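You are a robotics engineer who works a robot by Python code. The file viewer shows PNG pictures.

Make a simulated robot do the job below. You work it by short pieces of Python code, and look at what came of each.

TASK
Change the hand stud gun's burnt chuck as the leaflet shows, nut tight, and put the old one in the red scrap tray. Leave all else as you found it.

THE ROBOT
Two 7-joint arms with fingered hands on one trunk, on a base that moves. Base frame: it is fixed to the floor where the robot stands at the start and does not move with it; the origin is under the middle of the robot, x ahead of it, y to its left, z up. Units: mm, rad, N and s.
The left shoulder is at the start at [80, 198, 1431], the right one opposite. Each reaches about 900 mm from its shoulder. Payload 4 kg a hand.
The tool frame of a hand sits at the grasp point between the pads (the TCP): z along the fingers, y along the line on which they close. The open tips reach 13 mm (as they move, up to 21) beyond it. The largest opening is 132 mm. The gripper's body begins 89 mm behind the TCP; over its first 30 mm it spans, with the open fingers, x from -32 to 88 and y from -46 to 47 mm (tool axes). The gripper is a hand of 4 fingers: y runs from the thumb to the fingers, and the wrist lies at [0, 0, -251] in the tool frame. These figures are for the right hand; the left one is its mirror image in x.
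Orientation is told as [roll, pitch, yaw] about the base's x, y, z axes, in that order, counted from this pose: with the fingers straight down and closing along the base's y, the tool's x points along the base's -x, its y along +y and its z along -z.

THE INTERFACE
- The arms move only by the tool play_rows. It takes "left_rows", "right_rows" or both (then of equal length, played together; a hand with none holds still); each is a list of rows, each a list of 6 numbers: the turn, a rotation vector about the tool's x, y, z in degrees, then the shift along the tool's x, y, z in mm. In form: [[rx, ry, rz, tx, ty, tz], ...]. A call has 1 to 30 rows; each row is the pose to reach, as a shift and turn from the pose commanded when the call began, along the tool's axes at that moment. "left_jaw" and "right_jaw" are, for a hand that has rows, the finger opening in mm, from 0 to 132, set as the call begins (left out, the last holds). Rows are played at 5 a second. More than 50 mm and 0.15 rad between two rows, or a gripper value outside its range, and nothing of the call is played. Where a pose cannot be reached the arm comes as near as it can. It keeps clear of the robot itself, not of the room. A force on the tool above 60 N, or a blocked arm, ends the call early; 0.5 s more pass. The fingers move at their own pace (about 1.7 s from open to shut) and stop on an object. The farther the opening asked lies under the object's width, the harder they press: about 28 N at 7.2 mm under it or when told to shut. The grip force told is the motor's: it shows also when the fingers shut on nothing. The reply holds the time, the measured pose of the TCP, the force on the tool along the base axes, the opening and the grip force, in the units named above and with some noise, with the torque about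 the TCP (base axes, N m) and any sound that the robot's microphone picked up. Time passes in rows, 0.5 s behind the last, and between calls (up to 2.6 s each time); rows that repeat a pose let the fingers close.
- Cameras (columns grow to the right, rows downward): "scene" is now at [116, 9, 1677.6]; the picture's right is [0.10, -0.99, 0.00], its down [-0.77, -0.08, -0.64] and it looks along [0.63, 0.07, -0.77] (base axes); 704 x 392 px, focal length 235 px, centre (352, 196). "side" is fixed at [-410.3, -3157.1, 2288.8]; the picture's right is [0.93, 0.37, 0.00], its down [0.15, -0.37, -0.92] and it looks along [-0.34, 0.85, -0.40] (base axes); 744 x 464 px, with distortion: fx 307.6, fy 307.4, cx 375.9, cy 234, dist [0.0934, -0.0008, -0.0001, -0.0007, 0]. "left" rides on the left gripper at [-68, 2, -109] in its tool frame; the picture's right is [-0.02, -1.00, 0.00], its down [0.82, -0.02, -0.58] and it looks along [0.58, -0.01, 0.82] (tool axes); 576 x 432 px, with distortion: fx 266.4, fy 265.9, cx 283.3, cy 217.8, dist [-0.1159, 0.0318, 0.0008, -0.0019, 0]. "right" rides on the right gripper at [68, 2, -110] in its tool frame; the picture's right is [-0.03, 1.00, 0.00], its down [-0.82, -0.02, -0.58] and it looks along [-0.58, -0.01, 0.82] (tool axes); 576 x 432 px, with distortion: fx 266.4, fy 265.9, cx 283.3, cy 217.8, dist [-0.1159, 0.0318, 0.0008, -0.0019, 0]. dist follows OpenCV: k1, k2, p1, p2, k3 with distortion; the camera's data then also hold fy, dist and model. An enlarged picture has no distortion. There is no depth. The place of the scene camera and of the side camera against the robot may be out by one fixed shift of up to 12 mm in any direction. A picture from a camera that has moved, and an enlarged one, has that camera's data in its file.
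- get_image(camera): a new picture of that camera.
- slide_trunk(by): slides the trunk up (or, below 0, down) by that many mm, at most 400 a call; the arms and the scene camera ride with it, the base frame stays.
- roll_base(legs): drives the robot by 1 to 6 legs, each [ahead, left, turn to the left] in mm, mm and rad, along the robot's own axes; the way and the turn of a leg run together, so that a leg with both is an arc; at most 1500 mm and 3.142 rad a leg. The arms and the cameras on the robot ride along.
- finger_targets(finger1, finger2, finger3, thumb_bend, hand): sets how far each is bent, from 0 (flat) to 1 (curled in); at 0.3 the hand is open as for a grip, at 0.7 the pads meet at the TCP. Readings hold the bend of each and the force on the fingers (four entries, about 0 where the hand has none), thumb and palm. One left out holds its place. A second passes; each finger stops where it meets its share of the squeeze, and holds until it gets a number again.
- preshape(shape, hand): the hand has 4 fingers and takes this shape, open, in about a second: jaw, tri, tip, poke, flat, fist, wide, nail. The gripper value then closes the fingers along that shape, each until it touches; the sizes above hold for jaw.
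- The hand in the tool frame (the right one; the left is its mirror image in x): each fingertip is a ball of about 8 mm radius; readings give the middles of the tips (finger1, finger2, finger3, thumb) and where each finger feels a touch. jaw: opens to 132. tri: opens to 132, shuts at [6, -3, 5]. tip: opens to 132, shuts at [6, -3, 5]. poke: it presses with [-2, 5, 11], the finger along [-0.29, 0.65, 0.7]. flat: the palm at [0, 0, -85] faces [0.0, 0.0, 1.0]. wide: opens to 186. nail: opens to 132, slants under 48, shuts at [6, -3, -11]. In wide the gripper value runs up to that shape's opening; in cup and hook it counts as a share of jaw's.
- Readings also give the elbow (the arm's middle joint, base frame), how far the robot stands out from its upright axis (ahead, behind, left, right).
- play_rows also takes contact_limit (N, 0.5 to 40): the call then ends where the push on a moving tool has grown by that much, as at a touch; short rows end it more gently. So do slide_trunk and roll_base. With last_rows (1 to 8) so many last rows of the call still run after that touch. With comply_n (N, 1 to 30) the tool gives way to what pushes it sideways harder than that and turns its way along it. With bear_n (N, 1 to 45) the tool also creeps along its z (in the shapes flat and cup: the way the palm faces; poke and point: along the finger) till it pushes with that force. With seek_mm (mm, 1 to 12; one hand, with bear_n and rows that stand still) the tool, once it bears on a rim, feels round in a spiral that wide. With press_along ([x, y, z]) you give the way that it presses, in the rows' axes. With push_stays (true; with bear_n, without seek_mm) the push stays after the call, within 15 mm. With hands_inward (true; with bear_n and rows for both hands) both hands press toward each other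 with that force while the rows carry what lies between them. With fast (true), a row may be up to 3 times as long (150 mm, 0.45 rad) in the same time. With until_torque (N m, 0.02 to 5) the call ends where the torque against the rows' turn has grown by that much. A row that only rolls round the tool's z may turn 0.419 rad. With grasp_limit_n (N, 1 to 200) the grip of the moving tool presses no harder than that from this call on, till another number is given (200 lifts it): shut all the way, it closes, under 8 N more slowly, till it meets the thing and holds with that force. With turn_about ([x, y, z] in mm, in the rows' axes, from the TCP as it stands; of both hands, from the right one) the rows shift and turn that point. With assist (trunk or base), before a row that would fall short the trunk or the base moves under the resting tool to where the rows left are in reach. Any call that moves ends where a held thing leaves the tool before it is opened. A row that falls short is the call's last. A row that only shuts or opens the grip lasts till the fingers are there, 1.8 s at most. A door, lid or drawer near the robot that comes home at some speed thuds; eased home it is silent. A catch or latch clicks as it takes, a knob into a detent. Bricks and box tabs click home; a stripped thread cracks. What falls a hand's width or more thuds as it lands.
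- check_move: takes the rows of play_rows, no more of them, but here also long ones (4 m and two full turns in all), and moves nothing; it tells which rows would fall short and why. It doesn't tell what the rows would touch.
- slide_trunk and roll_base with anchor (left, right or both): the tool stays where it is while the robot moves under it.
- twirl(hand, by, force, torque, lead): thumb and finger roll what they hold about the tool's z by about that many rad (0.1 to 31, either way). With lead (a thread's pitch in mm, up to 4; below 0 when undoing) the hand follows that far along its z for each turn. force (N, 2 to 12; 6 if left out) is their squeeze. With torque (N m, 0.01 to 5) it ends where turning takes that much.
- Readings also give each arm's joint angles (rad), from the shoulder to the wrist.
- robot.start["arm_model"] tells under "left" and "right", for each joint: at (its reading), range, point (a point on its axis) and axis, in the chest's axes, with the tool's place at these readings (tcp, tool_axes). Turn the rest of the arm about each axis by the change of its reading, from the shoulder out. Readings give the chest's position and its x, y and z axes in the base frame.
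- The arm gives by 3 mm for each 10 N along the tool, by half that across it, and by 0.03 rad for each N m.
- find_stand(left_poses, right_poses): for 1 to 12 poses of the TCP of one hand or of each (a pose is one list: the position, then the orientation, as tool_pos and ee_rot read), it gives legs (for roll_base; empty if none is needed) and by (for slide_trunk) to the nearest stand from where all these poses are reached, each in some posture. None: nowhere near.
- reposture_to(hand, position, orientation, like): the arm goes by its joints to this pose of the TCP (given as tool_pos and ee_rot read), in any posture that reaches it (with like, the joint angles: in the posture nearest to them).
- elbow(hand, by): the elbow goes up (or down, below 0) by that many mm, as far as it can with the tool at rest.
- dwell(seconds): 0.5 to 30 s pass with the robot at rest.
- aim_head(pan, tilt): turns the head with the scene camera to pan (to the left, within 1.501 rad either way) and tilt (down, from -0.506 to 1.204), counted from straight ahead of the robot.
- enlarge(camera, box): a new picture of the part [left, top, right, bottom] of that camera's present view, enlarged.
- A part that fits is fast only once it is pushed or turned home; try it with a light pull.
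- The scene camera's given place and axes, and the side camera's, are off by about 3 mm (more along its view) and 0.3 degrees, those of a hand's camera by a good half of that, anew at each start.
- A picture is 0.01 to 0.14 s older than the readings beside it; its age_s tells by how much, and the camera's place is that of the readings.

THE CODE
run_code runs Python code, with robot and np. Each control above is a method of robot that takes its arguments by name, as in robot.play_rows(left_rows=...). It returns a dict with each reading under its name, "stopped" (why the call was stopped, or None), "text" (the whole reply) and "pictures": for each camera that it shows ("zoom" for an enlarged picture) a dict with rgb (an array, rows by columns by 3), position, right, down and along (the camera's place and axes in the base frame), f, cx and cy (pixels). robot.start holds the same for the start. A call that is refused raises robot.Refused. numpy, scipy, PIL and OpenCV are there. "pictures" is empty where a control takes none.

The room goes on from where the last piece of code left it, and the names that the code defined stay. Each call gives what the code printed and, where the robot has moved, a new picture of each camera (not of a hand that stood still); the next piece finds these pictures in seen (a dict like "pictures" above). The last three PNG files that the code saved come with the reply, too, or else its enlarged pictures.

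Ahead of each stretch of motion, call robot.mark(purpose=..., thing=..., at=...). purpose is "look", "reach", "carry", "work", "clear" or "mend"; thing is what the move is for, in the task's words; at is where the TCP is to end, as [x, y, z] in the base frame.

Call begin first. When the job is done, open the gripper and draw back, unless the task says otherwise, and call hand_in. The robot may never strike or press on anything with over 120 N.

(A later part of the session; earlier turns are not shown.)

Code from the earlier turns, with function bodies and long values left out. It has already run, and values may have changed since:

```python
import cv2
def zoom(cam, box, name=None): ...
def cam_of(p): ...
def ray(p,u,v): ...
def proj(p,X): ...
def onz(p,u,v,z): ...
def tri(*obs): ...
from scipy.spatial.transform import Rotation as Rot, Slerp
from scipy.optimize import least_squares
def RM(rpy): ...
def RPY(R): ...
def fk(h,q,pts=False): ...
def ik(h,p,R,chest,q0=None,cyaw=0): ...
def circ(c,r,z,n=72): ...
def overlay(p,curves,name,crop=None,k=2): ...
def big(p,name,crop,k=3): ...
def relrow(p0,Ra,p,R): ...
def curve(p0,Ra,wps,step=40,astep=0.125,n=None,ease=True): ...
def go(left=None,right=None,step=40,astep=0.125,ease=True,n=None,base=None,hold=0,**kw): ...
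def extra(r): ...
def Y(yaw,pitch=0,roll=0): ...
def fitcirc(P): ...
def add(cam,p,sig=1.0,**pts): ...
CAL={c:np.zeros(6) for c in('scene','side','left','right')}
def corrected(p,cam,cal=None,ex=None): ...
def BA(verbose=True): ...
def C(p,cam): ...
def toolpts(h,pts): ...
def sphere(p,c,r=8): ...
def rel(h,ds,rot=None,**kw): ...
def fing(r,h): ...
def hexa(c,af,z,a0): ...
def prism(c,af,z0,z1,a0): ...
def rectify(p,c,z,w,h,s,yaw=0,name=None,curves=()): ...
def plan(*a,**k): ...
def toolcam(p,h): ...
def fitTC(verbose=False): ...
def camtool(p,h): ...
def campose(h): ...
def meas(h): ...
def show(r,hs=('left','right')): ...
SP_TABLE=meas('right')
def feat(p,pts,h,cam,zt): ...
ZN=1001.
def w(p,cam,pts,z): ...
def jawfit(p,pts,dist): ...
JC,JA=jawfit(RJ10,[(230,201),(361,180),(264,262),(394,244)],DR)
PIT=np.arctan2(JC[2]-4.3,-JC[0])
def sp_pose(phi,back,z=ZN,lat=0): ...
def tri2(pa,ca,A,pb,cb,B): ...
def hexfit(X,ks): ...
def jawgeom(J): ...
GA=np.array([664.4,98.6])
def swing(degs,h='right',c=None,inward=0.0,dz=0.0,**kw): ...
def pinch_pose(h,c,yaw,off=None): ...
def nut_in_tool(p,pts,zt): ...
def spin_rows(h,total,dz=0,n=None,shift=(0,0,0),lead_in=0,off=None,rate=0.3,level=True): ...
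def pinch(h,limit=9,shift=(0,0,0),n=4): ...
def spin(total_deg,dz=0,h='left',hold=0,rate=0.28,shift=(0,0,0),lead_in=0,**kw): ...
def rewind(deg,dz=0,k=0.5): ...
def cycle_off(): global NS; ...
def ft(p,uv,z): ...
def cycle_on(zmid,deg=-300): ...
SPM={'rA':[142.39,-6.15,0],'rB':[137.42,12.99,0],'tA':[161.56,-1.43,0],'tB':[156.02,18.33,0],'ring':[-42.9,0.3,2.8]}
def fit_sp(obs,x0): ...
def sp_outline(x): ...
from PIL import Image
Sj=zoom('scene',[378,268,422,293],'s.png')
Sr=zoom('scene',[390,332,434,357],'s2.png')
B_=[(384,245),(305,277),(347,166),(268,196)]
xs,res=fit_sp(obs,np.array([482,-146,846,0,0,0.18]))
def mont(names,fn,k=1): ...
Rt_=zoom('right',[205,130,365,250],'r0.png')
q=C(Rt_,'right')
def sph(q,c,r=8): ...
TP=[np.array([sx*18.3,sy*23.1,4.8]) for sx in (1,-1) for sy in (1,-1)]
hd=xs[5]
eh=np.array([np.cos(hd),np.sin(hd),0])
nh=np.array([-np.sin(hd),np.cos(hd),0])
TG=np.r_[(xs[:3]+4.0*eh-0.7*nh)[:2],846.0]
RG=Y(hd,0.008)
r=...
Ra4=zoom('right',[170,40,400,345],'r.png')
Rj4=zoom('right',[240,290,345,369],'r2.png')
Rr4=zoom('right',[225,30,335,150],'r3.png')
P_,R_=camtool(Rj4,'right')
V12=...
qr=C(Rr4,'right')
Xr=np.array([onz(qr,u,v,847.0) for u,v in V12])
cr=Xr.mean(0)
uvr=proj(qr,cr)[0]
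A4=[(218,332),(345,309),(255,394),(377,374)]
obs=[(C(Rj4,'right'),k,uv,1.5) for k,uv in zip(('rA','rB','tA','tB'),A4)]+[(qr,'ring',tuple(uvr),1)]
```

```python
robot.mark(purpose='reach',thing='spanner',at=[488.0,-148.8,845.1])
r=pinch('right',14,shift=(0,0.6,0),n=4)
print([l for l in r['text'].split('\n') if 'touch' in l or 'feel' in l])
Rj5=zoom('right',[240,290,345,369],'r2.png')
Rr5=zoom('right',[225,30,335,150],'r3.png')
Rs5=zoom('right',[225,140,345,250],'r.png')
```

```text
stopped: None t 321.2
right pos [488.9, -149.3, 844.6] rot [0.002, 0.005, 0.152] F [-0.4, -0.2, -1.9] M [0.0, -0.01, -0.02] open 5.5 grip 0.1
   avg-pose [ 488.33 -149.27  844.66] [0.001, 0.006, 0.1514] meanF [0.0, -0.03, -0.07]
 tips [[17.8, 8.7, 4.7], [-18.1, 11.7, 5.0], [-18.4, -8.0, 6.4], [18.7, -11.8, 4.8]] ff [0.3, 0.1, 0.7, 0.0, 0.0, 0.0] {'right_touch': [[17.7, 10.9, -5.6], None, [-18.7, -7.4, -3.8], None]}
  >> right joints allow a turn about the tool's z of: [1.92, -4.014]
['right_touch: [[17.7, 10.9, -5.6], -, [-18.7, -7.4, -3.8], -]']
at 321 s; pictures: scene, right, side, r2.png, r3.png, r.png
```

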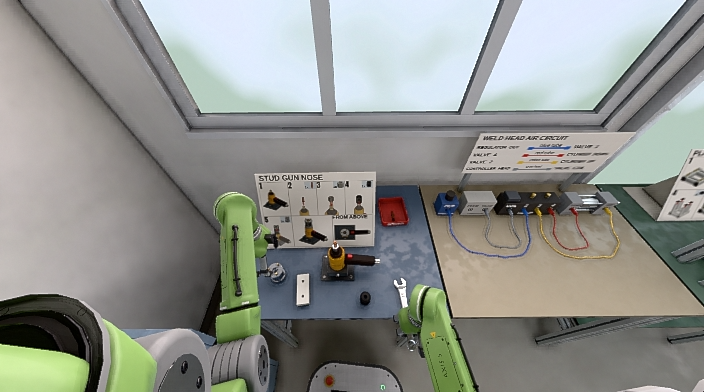

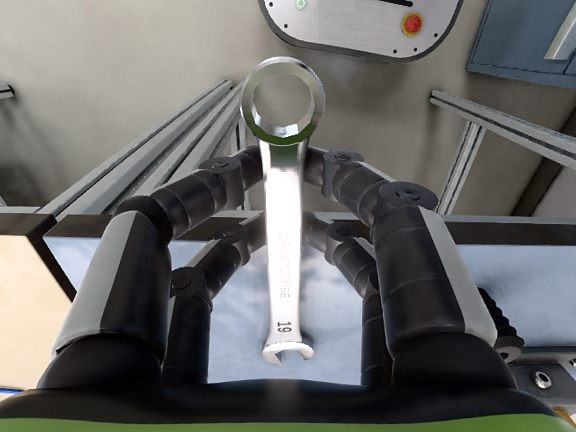

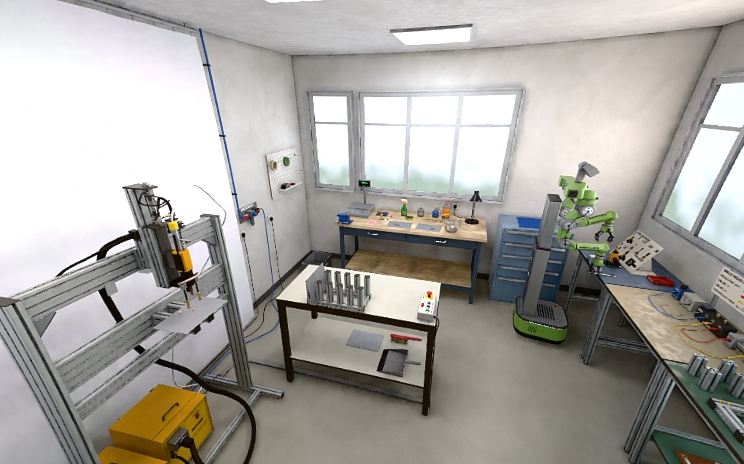

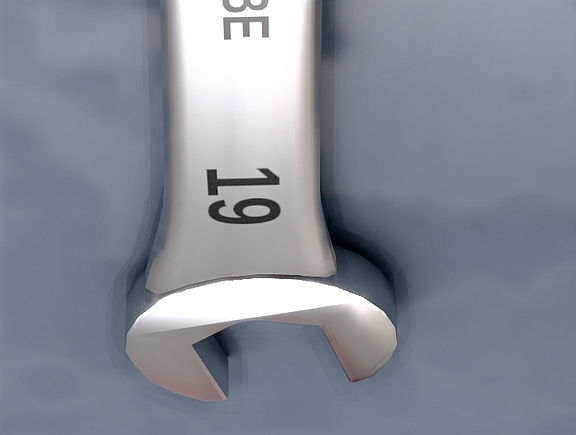

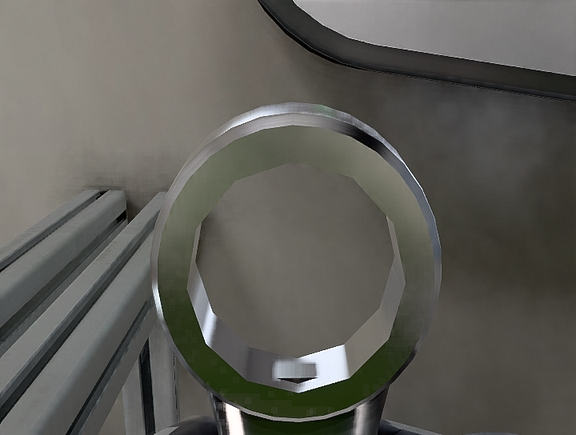

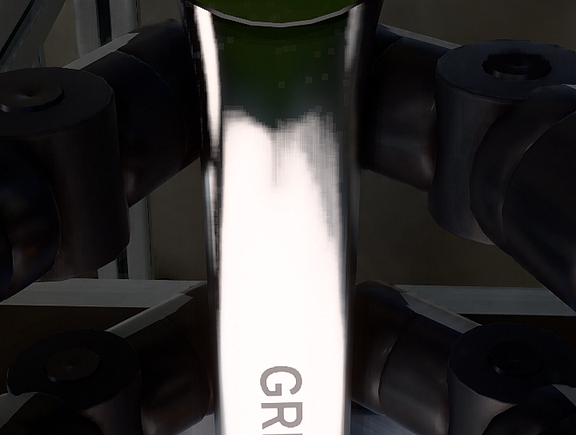

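```python
def toolrect(p,zt,xc=45,yc=0,w=44,h=44,s=10):
    P_,R_=camtool(p,'right'); q=C(p,'right')
    W,H=int(w*s),int(h*s); uu,vv=np.meshgrid((np.arange(W)-W/2)/s,(np.arange(H)-H/2)/s)
    X=np.stack([xc-vv.ravel(),yc+uu.ravel(),np.full(W*H,zt)],1)@R_.T+P_
    uv=proj(q,X).reshape(H,W,2).astype(np.float32)
    im=cv2.remap(p['rgb'],uv[...,0],uv[...,1],cv2.INTER_CUBIC)
    return im
ims=[]
for n in ['Ra4','RJ8','RK2b','RS15','RS16','RJ17','RK1','RJ2']:
    p=globals()[n]; im=toolrect(p,-2.0).copy()
    for k in range(0,440,20): cv2.line(im,(k,215 if k%100 else 205),(k,225 if k%100 else 235),(255,0,0),1)
    cv2.putText(im,n+' %.1f'%camtool(p,'right')[0][2],(5,25),0,0.8,(255,0,0),2); ims.append(im)
Image.fromarray(np.vstack([np.hstack(ims[:4]),np.hstack(ims[4:])])).save('a.png')
mont(['RS15','RS16','RJ1','RJ2','RJ3','RK6'],'b.png')
```

```text
at 321 s; pictures: a.png, b.png
```

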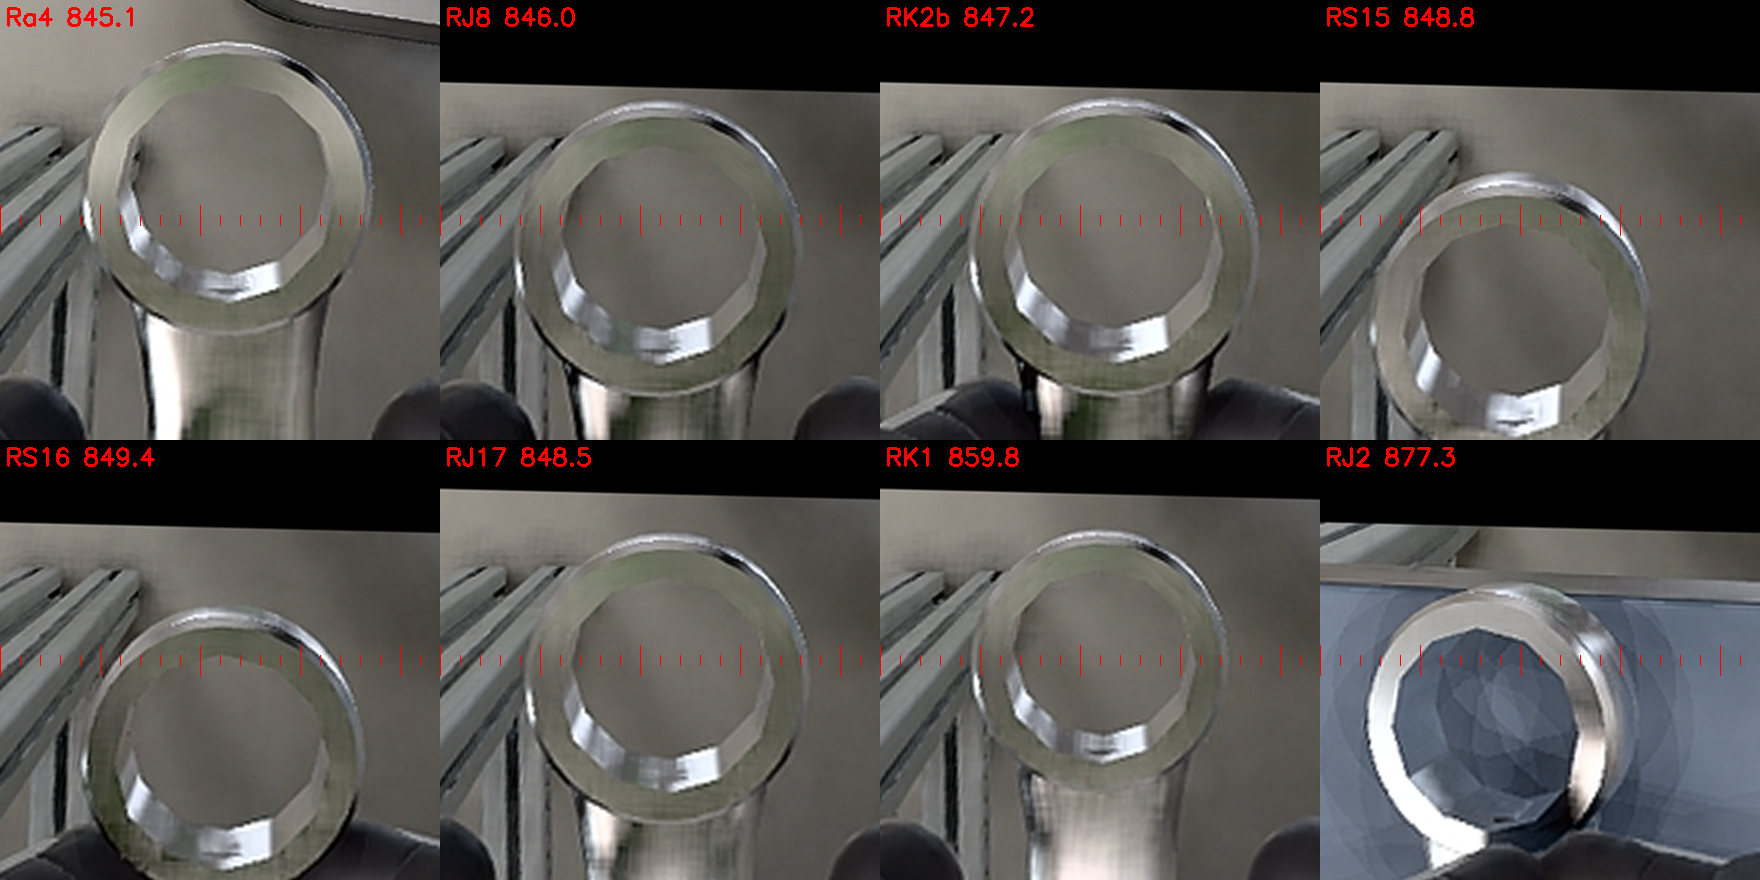

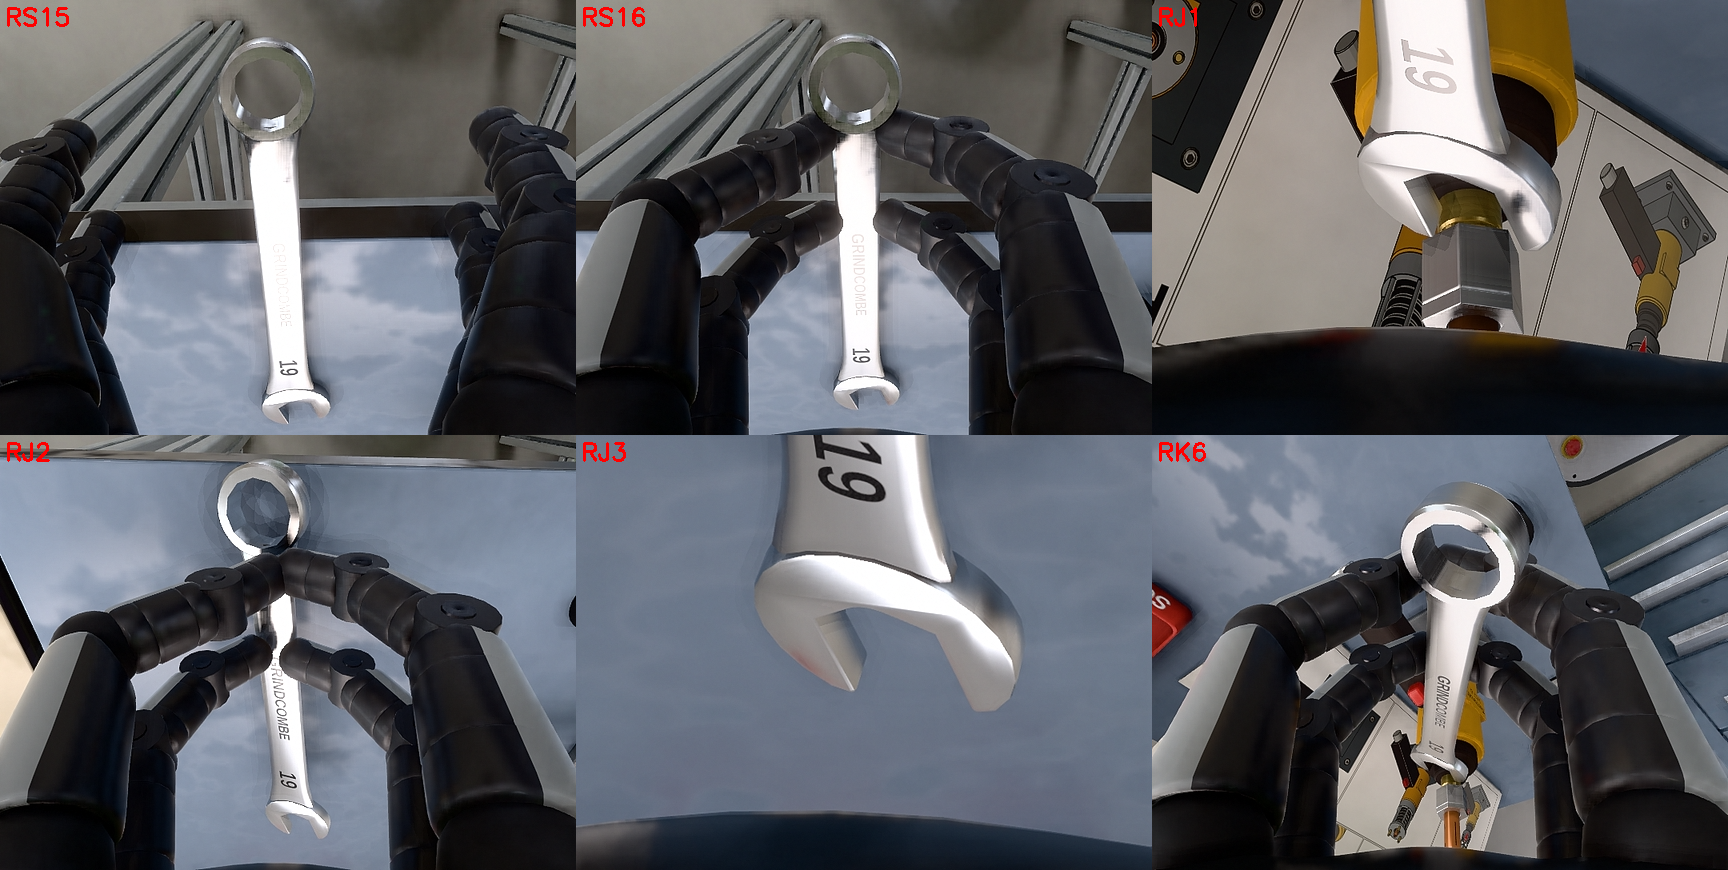

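```python
r=robot.dwell(seconds=0.5); show(r,['right']); fing(r,'right')
Rj5=zoom('right',[240,290,345,369],'r2.png')
Rr5=zoom('right',[225,30,335,150],'r3.png')
Sj5=zoom('scene',[378,268,422,293],'s.png')
```

```text
stopped: None t 321.9
right pos [489.0, -149.3, 844.7] rot [0.002, 0.005, 0.152] F [0.5, 0.0, -0.7] M [-0.01, 0.01, -0.01] open 4.1 grip 0.1
   avg-pose [ 488.37 -149.23  844.71] [0.001, 0.0061, 0.1513] meanF [-0.38, -0.65, -0.16]
 tips [[18.1, 4.3, 2.9], [-17.9, 7.0, 2.5], [-18.1, -3.7, 3.7], [19.0, -6.8, 2.7]] ff [0.0, 0.1, 0.0, 0.0, 0.1, 0.0] {}
at 322 s; pictures: scene, side, r2.png, r3.png, s.png
```

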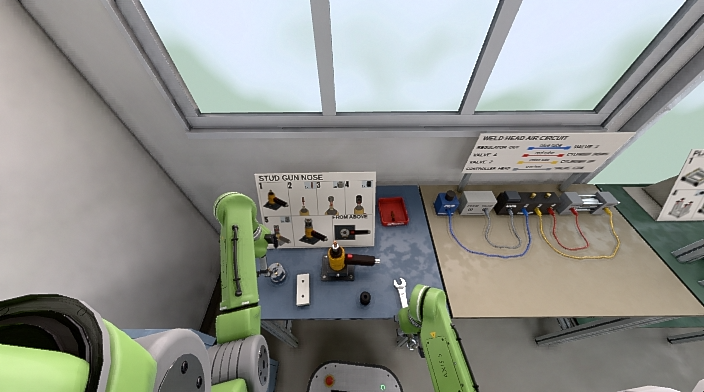

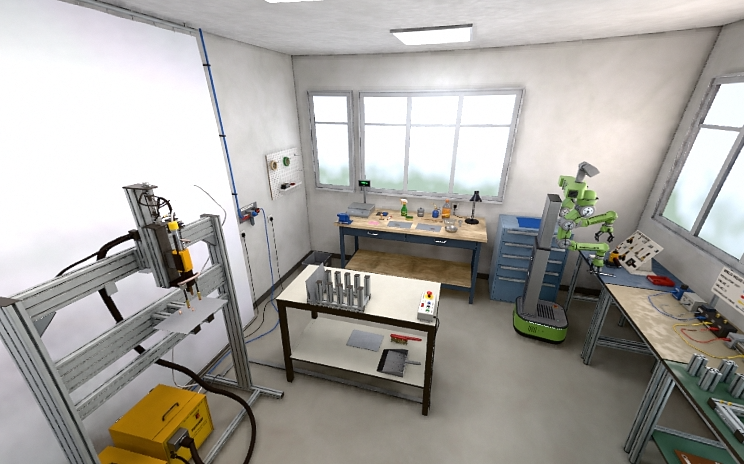

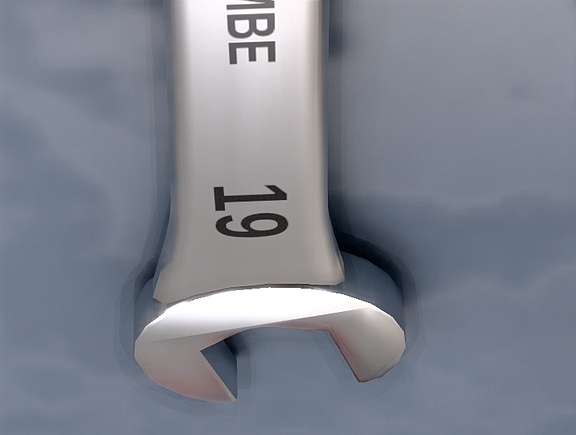

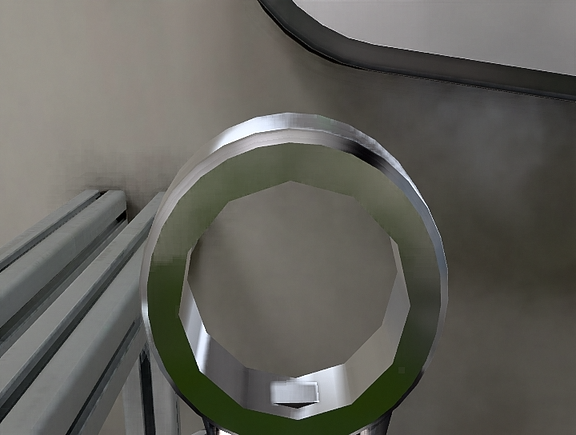

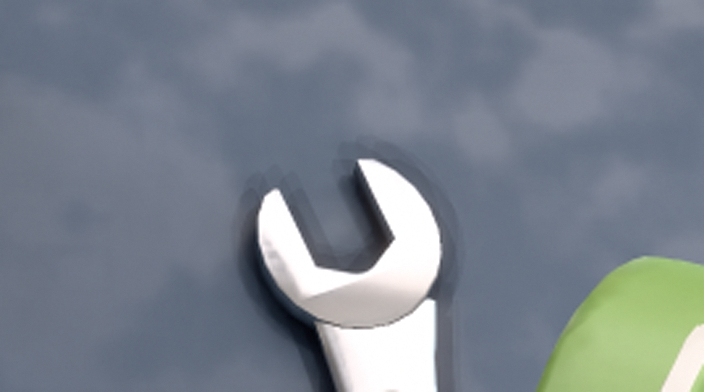

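```python
a=rectify(C(Sr,'scene'),(441.9,-156),848,44,44,16,yaw=0.157)
b=rectify(C(Rr4,'right'),(440.1,-155.8),847,44,44,16,yaw=0.157)
for im in (a,b):
    for k in range(0,704,16): cv2.line(im,(k,348 if k%80 else 340),(k,356 if k%80 else 364),(255,0,0),1); cv2.line(im,(348 if k%80 else 340,k),(356 if k%80 else 364,k),(255,0,0),1)
Image.fromarray(np.hstack([a,b])).save('a.png')
print(C(Rr4,'right')['position'],C(Sr,'scene')['position'])
```

```text
[ 421.65 -156.43  953.28] [ 322.2    11.92 1678.79]
at 322 s; pictures: a.png
```

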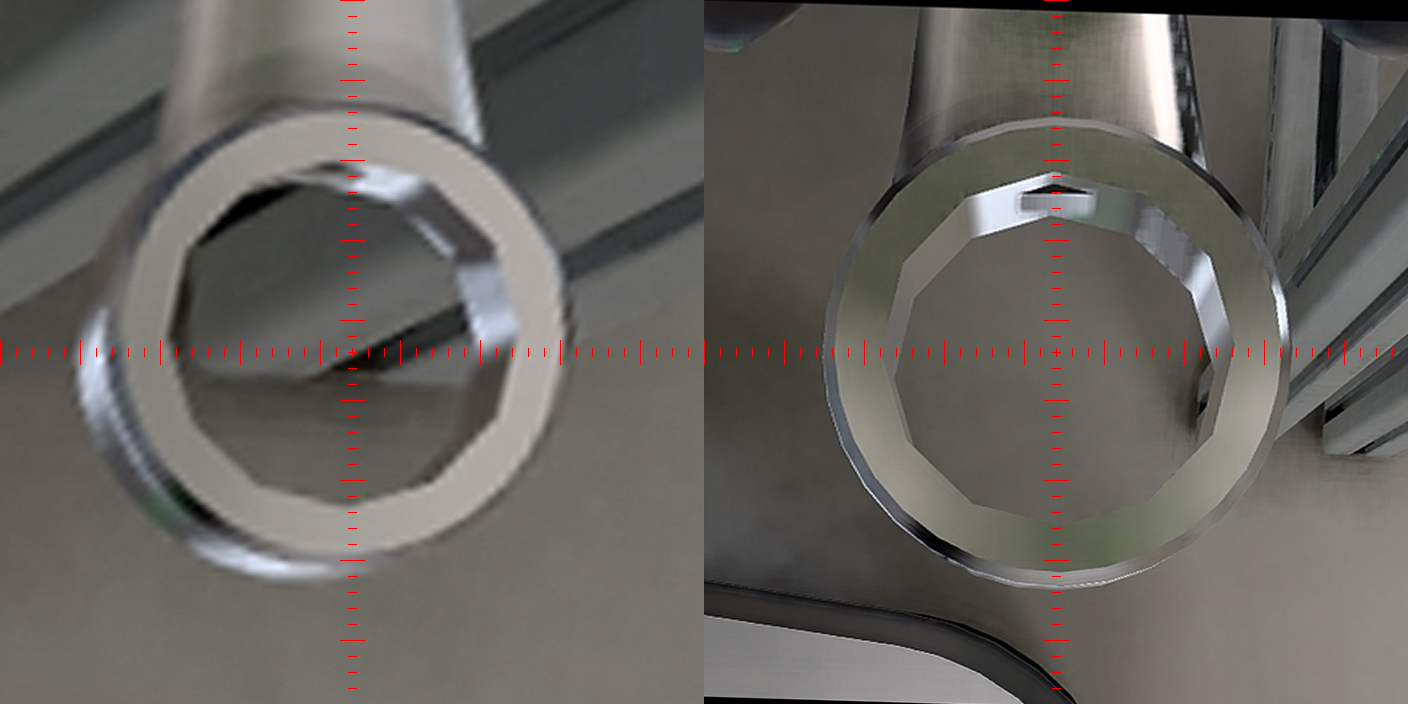

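```python
robot.mark(purpose='mend',thing='spanner',at=[488.4,-149.2,848.5])
r=robot.play_rows(right_rows=[[0,0,0,0,0,0]]*3+[[0,0,0,0,0,-1.5],[0,0,0,0,0,-3.0],[0,0,0,0,0,-3.8]],right_jaw=28); show(r,['right']); extra(r); fing(r,'right')
Rj6=zoom('right',[240,290,345,369],'r2.png')
Rr6=zoom('right',[225,30,335,150],'r3.png')
Rs6=zoom('right',[225,140,345,250],'r.png')
```

```text
stopped: None t 324.0
right pos [488.1, -149.4, 850.8] rot [0.002, 0.003, 0.152] F [0.3, -0.3, 0.8] M [0.02, -0.02, 0.01] open 27.2 grip 0.1
   avg-pose [ 487.9  -148.87  850.84] [0.0017, 0.0038, 0.1523] meanF None
  >> right joints allow a turn about the tool's z of: [1.92, -4.014]
 tips [[17.0, 22.4, 4.9], [-18.1, 21.8, 6.1], [-18.7, -22.2, 5.9], [18.6, -22.4, 5.4]] ff [0.0, 0.0, 0.0, 0.0, 0.0, 0.1] {}
at 324 s; pictures: scene, right, side, r2.png, r3.png, r.png
```

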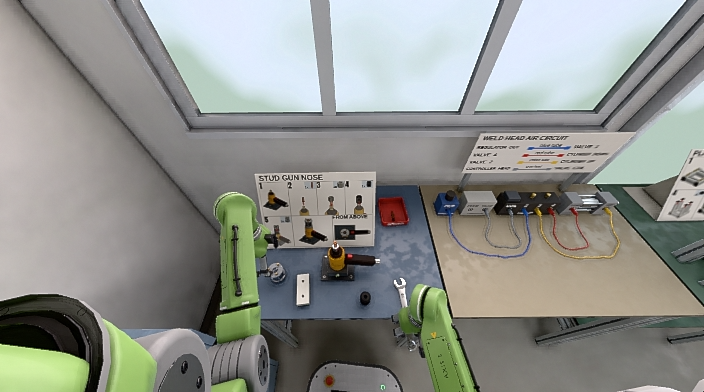

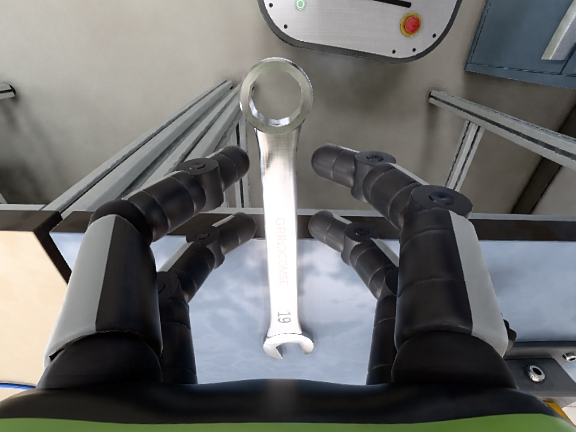

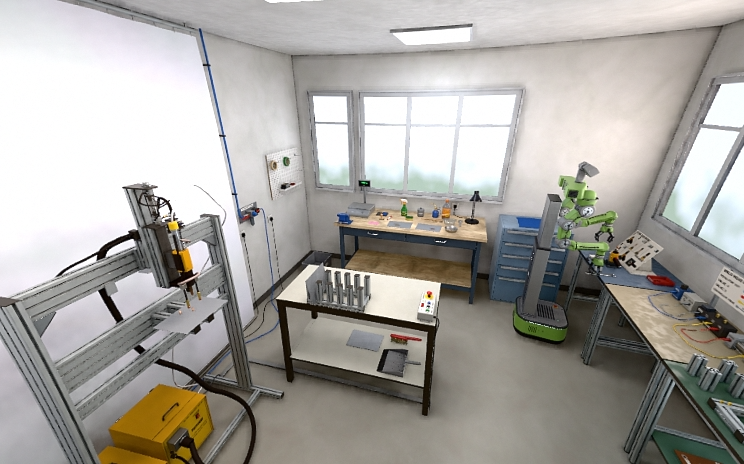

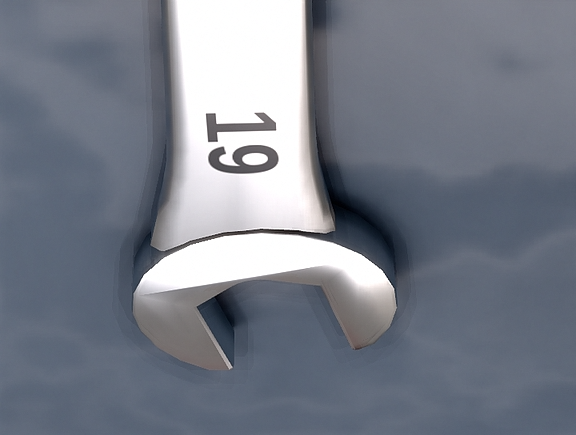

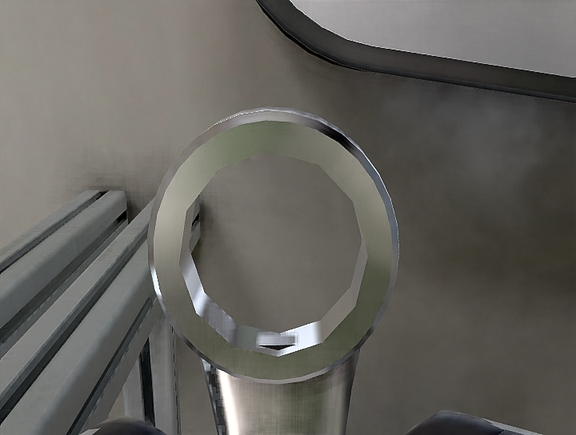

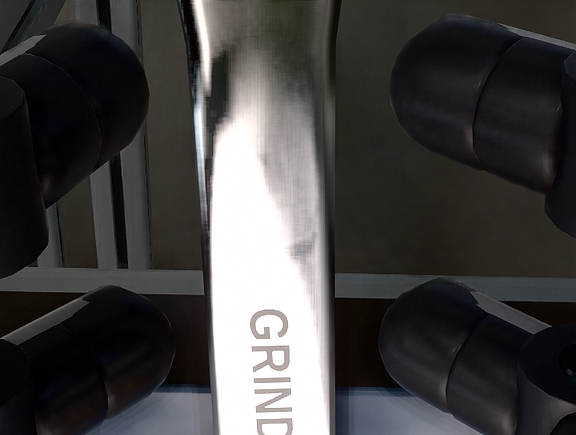

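```python
robot.mark(purpose='reach',thing='spanner',at=[488.2,-149.3,848.5])
P,R=meas('right'); ty=R[:,1]
d=np.array([0,0,-1.6])-0.3*ty
r=rel('right',[d*0.6,d,d],rot=[0.006*ty,0.010*ty,0.010*ty])
Rr7=zoom('right',[225,30,335,150],'r3.png')
Rs7=zoom('right',[225,140,345,250],'r.png')
def ringrect(p,zt=-2): 
    im=toolrect(p,zt,xc=46,w=40,h=40,s=20).copy()
    for k in range(0,800,20): cv2.line(im,(k,395 if k%100 else 385),(k,405 if k%100 else 415),(255,0,0),1)
    return im
Image.fromarray(np.hstack([ringrect(p) for p in (Rr4,Rr7)])).save('a.png')
```

```text
stopped: None t 325.0
right pos [488.9, -149.8, 848.6] rot [0.002, 0.013, 0.152] F [-0.3, -0.3, 0.2] M [0.0, -0.01, 0.01] open 27.2 grip 0.0
   avg-pose [ 488.21 -149.66  848.64] [0.0017, 0.0133, 0.1521] meanF None
  >> right joints allow a turn about the tool's z of: [1.92, -4.014]
at 325 s; pictures: scene, side, r3.png, r.png, a.png
```

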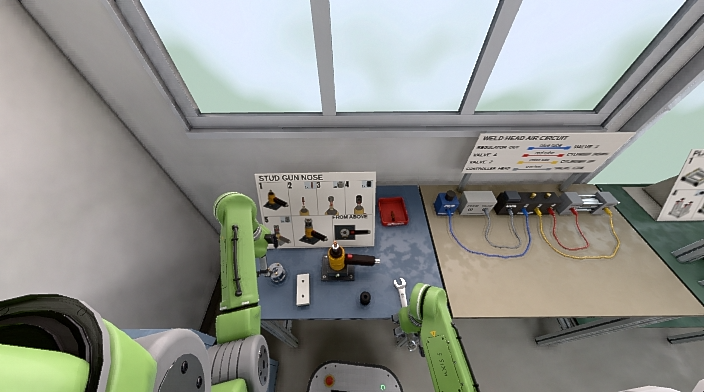

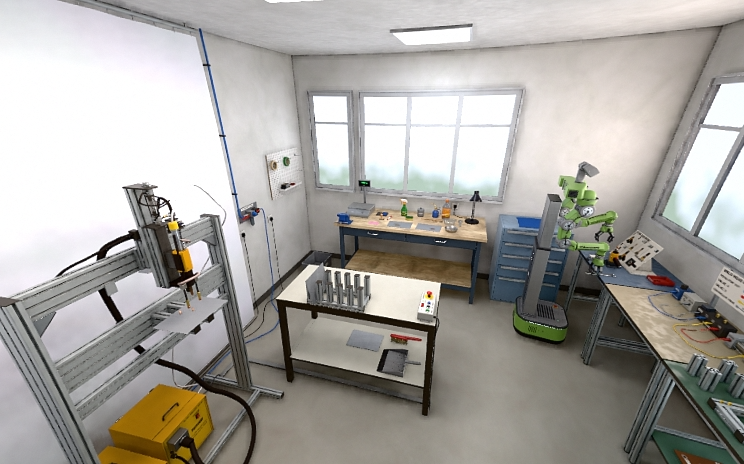

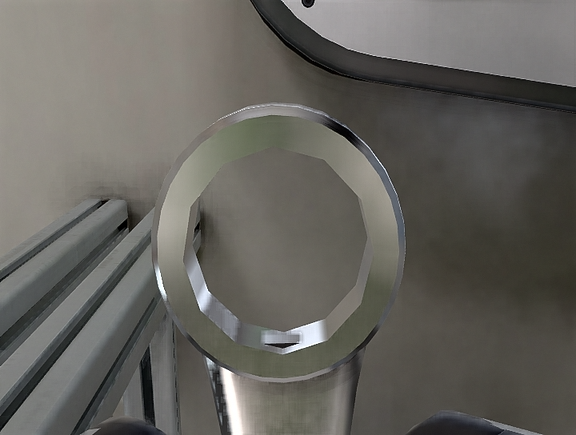

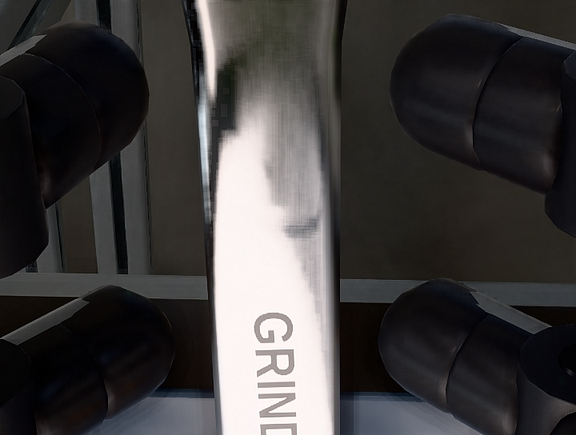

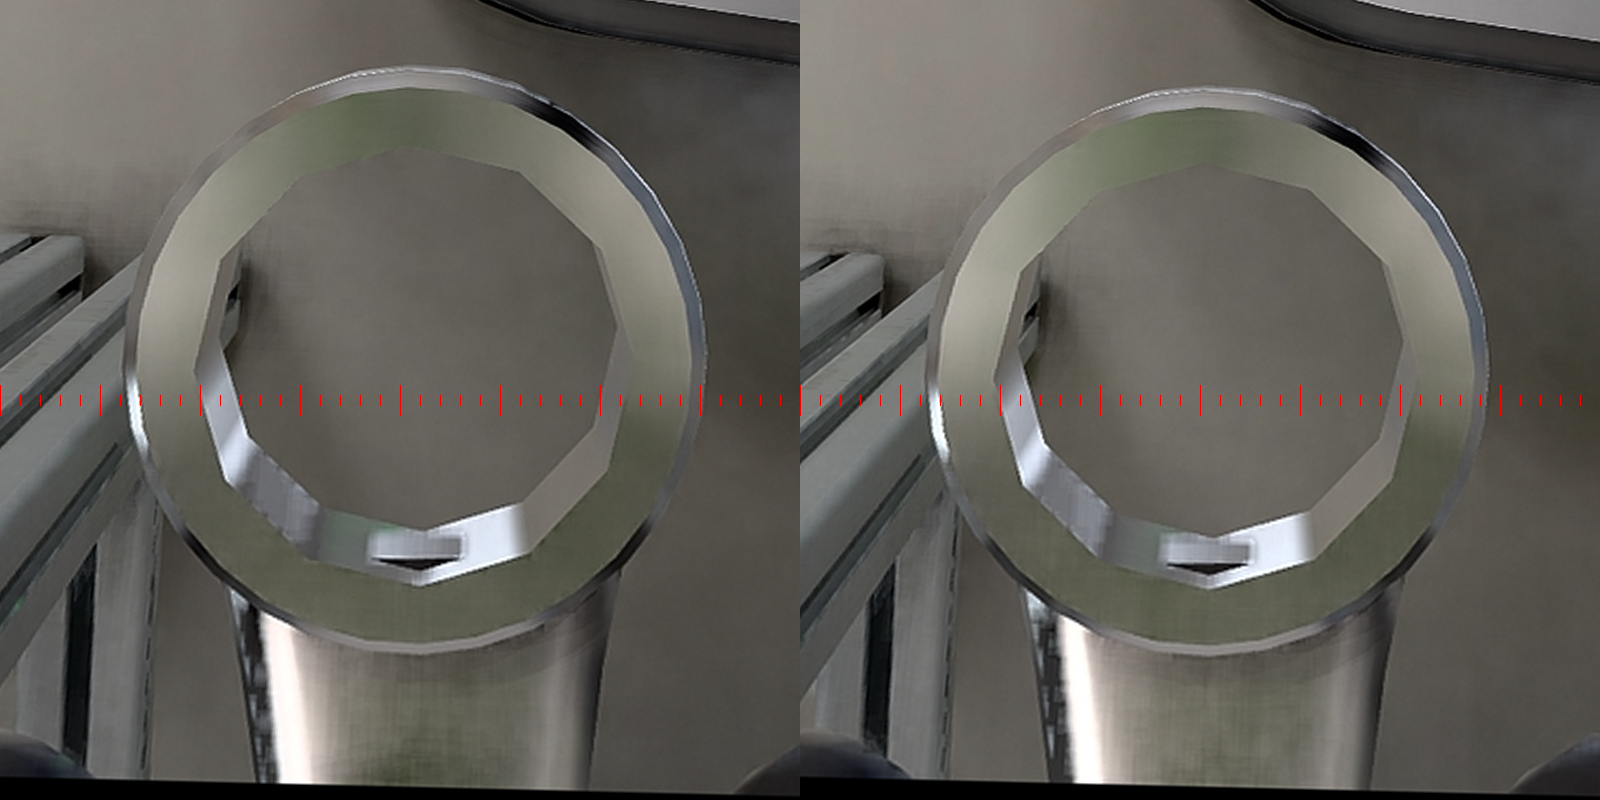

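```python
robot.mark(purpose='reach',thing='spanner',at=[488.2,-149.6,848.6])
r=robot.play_rows(right_rows=[[0,0,0,0,0,0]]*6,right_jaw=0,grasp_limit_n=7); show(r,['right']); fing(r,'right'); extra(r)
Rj8=zoom('right',[240,290,345,369],'r2.png')
Rr8=zoom('right',[225,30,335,150])
Rs8=zoom('right',[225,140,345,250],'r.png')
Image.fromarray(np.hstack([ringrect(p) for p in (Rr7,Rr8)])).save('a.png')
```

```text
stopped: None t 326.8
right pos [488.9, -149.7, 848.2] rot [0.002, 0.013, 0.152] F [0.7, 0.6, 0.2] M [0.0, 0.0, 0.05] open 12.9 grip 7.3
   avg-pose [ 488.22 -149.53  848.25] [0.0018, 0.0132, 0.1524] meanF [-0.08, -0.09, 0.11]
 tips [[18.8, 14.9, 4.9], [-17.9, 14.9, 6.4], [-18.7, -14.0, 4.5], [18.8, -13.1, 5.3]] ff [6.0, 7.8, 7.1, 0.0, 6.6, 0.0] {'right_touch': [[18.2, 9.0, 4.8], [-18.4, 8.6, 5.8], [-19.2, -8.5, 4.6], [19.3, -8.2, 5.3]]}
  >> right joints allow a turn about the tool's z of: [1.92, -4.014]
at 327 s; pictures: scene, right, side, r2.png, r.png, a.png
```

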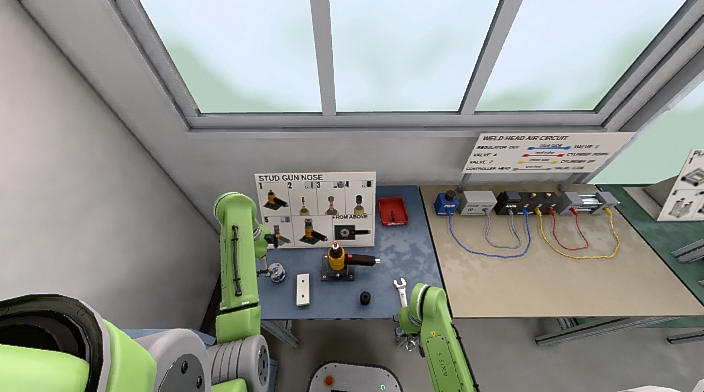

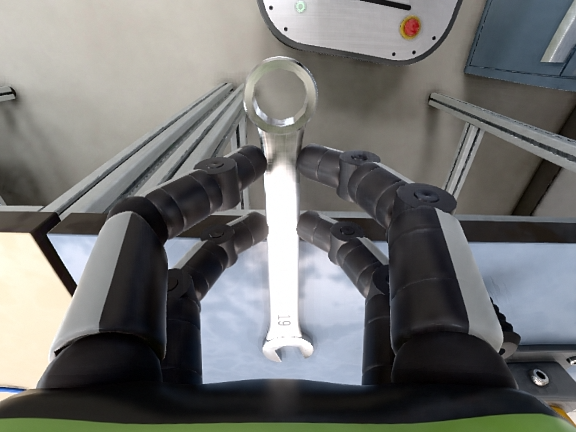

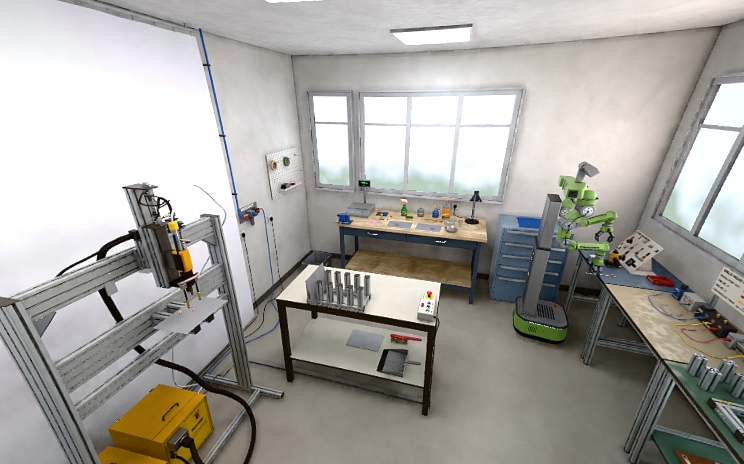

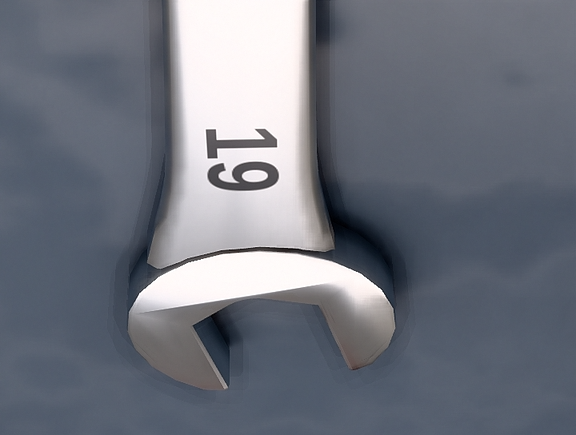

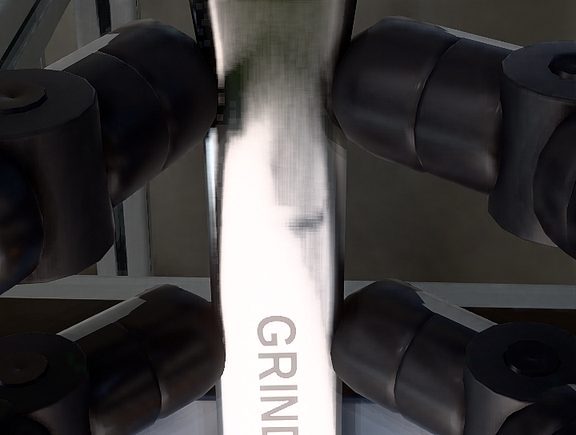

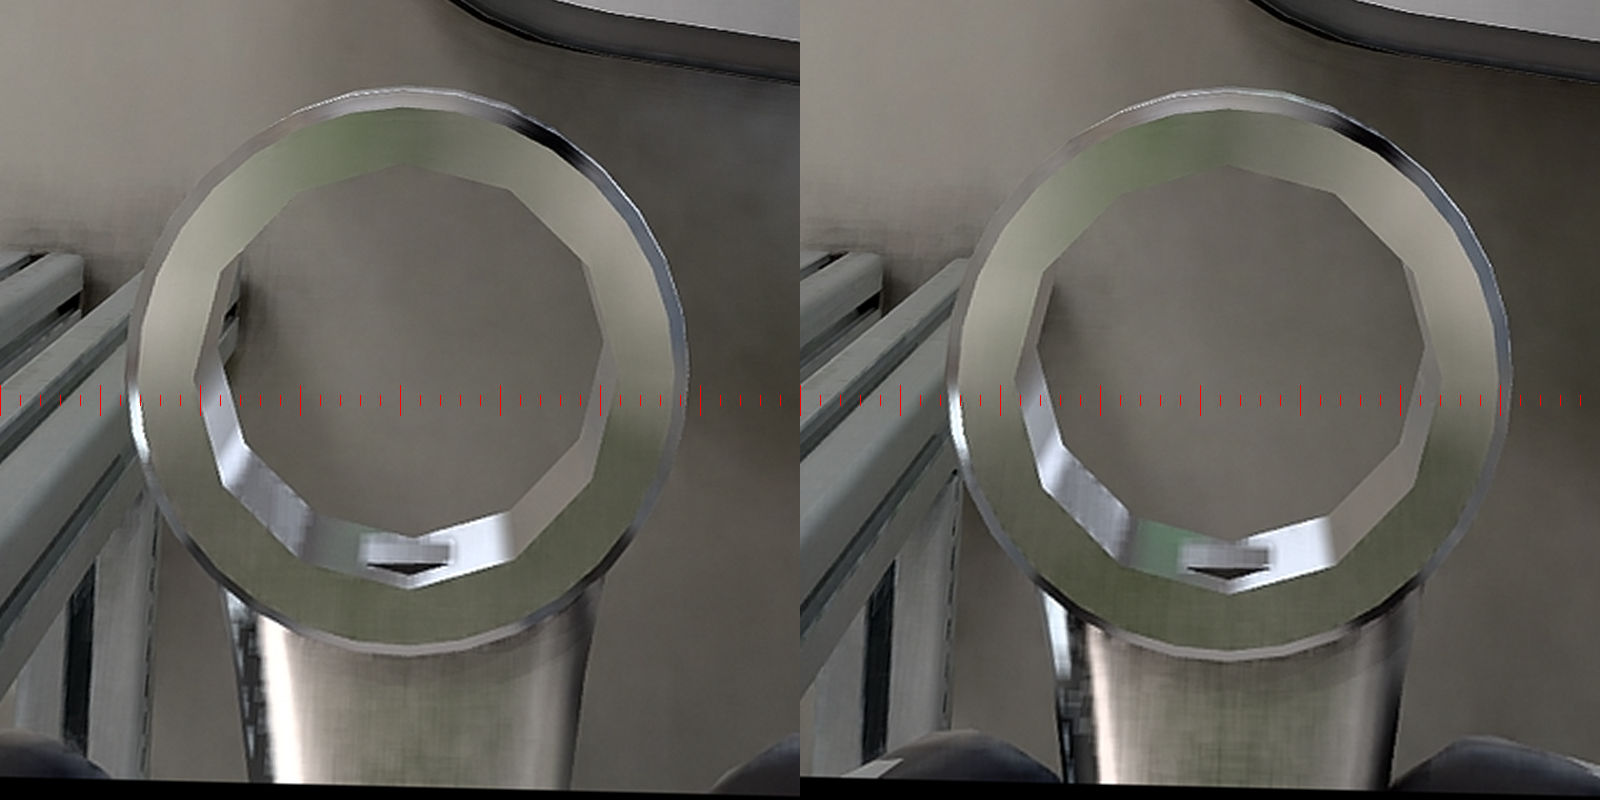

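```python
Sn=zoom('scene',[322,236,352,253],'s.png')
q=C(Sn,'scene')
overlay(q,[hexa(GA,19,1011,19),hexa(GA,19,995,19)],'s2.png',k=2)
rectify(q,GA,1011,40,40,16,yaw=0,name='a.png',curves=[hexa(GA,19,1011,19)])
P_,R_=camtool(Rj8,'right')
qr=C(Rr8,'right')
# ring centre from the rectified picture: (1228-800, 378) at 20 px/mm, plane z=-2
cr=P_+R_@np.array([46-(378-400)/20,(428-400)/20,-2.0]); uvr=proj(qr,cr)[0]
A8=[(193,325),(318,304),(229,389),(355,369)]
obs=[(C(Rj8,'right'),k,uv,1.5) for k,uv in zip(('rA','rB','tA','tB'),A8)]+[(qr,'ring',tuple(uvr),1)]
def f(y):
    x=np.r_[y[:3],0,0,y[3]]; Rm=Rot.from_euler('xyz',x[3:]).as_matrix()
    return np.concatenate([(proj(p,x[:3]+Rm@np.array(SPM[k]))[0]-uv)/s for p,k,uv,s in obs])
s=least_squares(f,[484,-149,845,0.157]); x8=np.r_[s.x[:3],0,0,s.x[3]]; Rm=Rot.from_euler('xyz',x8[3:]).as_matrix()
print(x8.round(3).tolist(),s.fun.round(1))
Jw=np.array([x8[:3]+Rm@np.array(SPM[k]) for k in('rA','rB','tA','tB')])
jc,ja,jm=jawgeom(Jw); print('jaw centre in tool',R_.T@(jc-P_),'jaw axis - yaw',np.degrees(ja-RPY(R_)[2]))
print(JC,np.degrees(JA),ZN,PIT)
```

```text
[483.565, -149.66, 846.944, 0.0, 0.0, 0.135] [ 0.9 -0.6  2.5  1.1 -1.4 -0.7 -1.8  0.2 -0.2 -0. ]
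jaw centre in tool [-142.28    2.82   -0.54] jaw axis - yaw 13.904137988960917
[-146.24    4.9     6.  ] 15.117895237405506 1001.0 0.011624020075900993
at 327 s; pictures: s.png, s2.png, a.png
```

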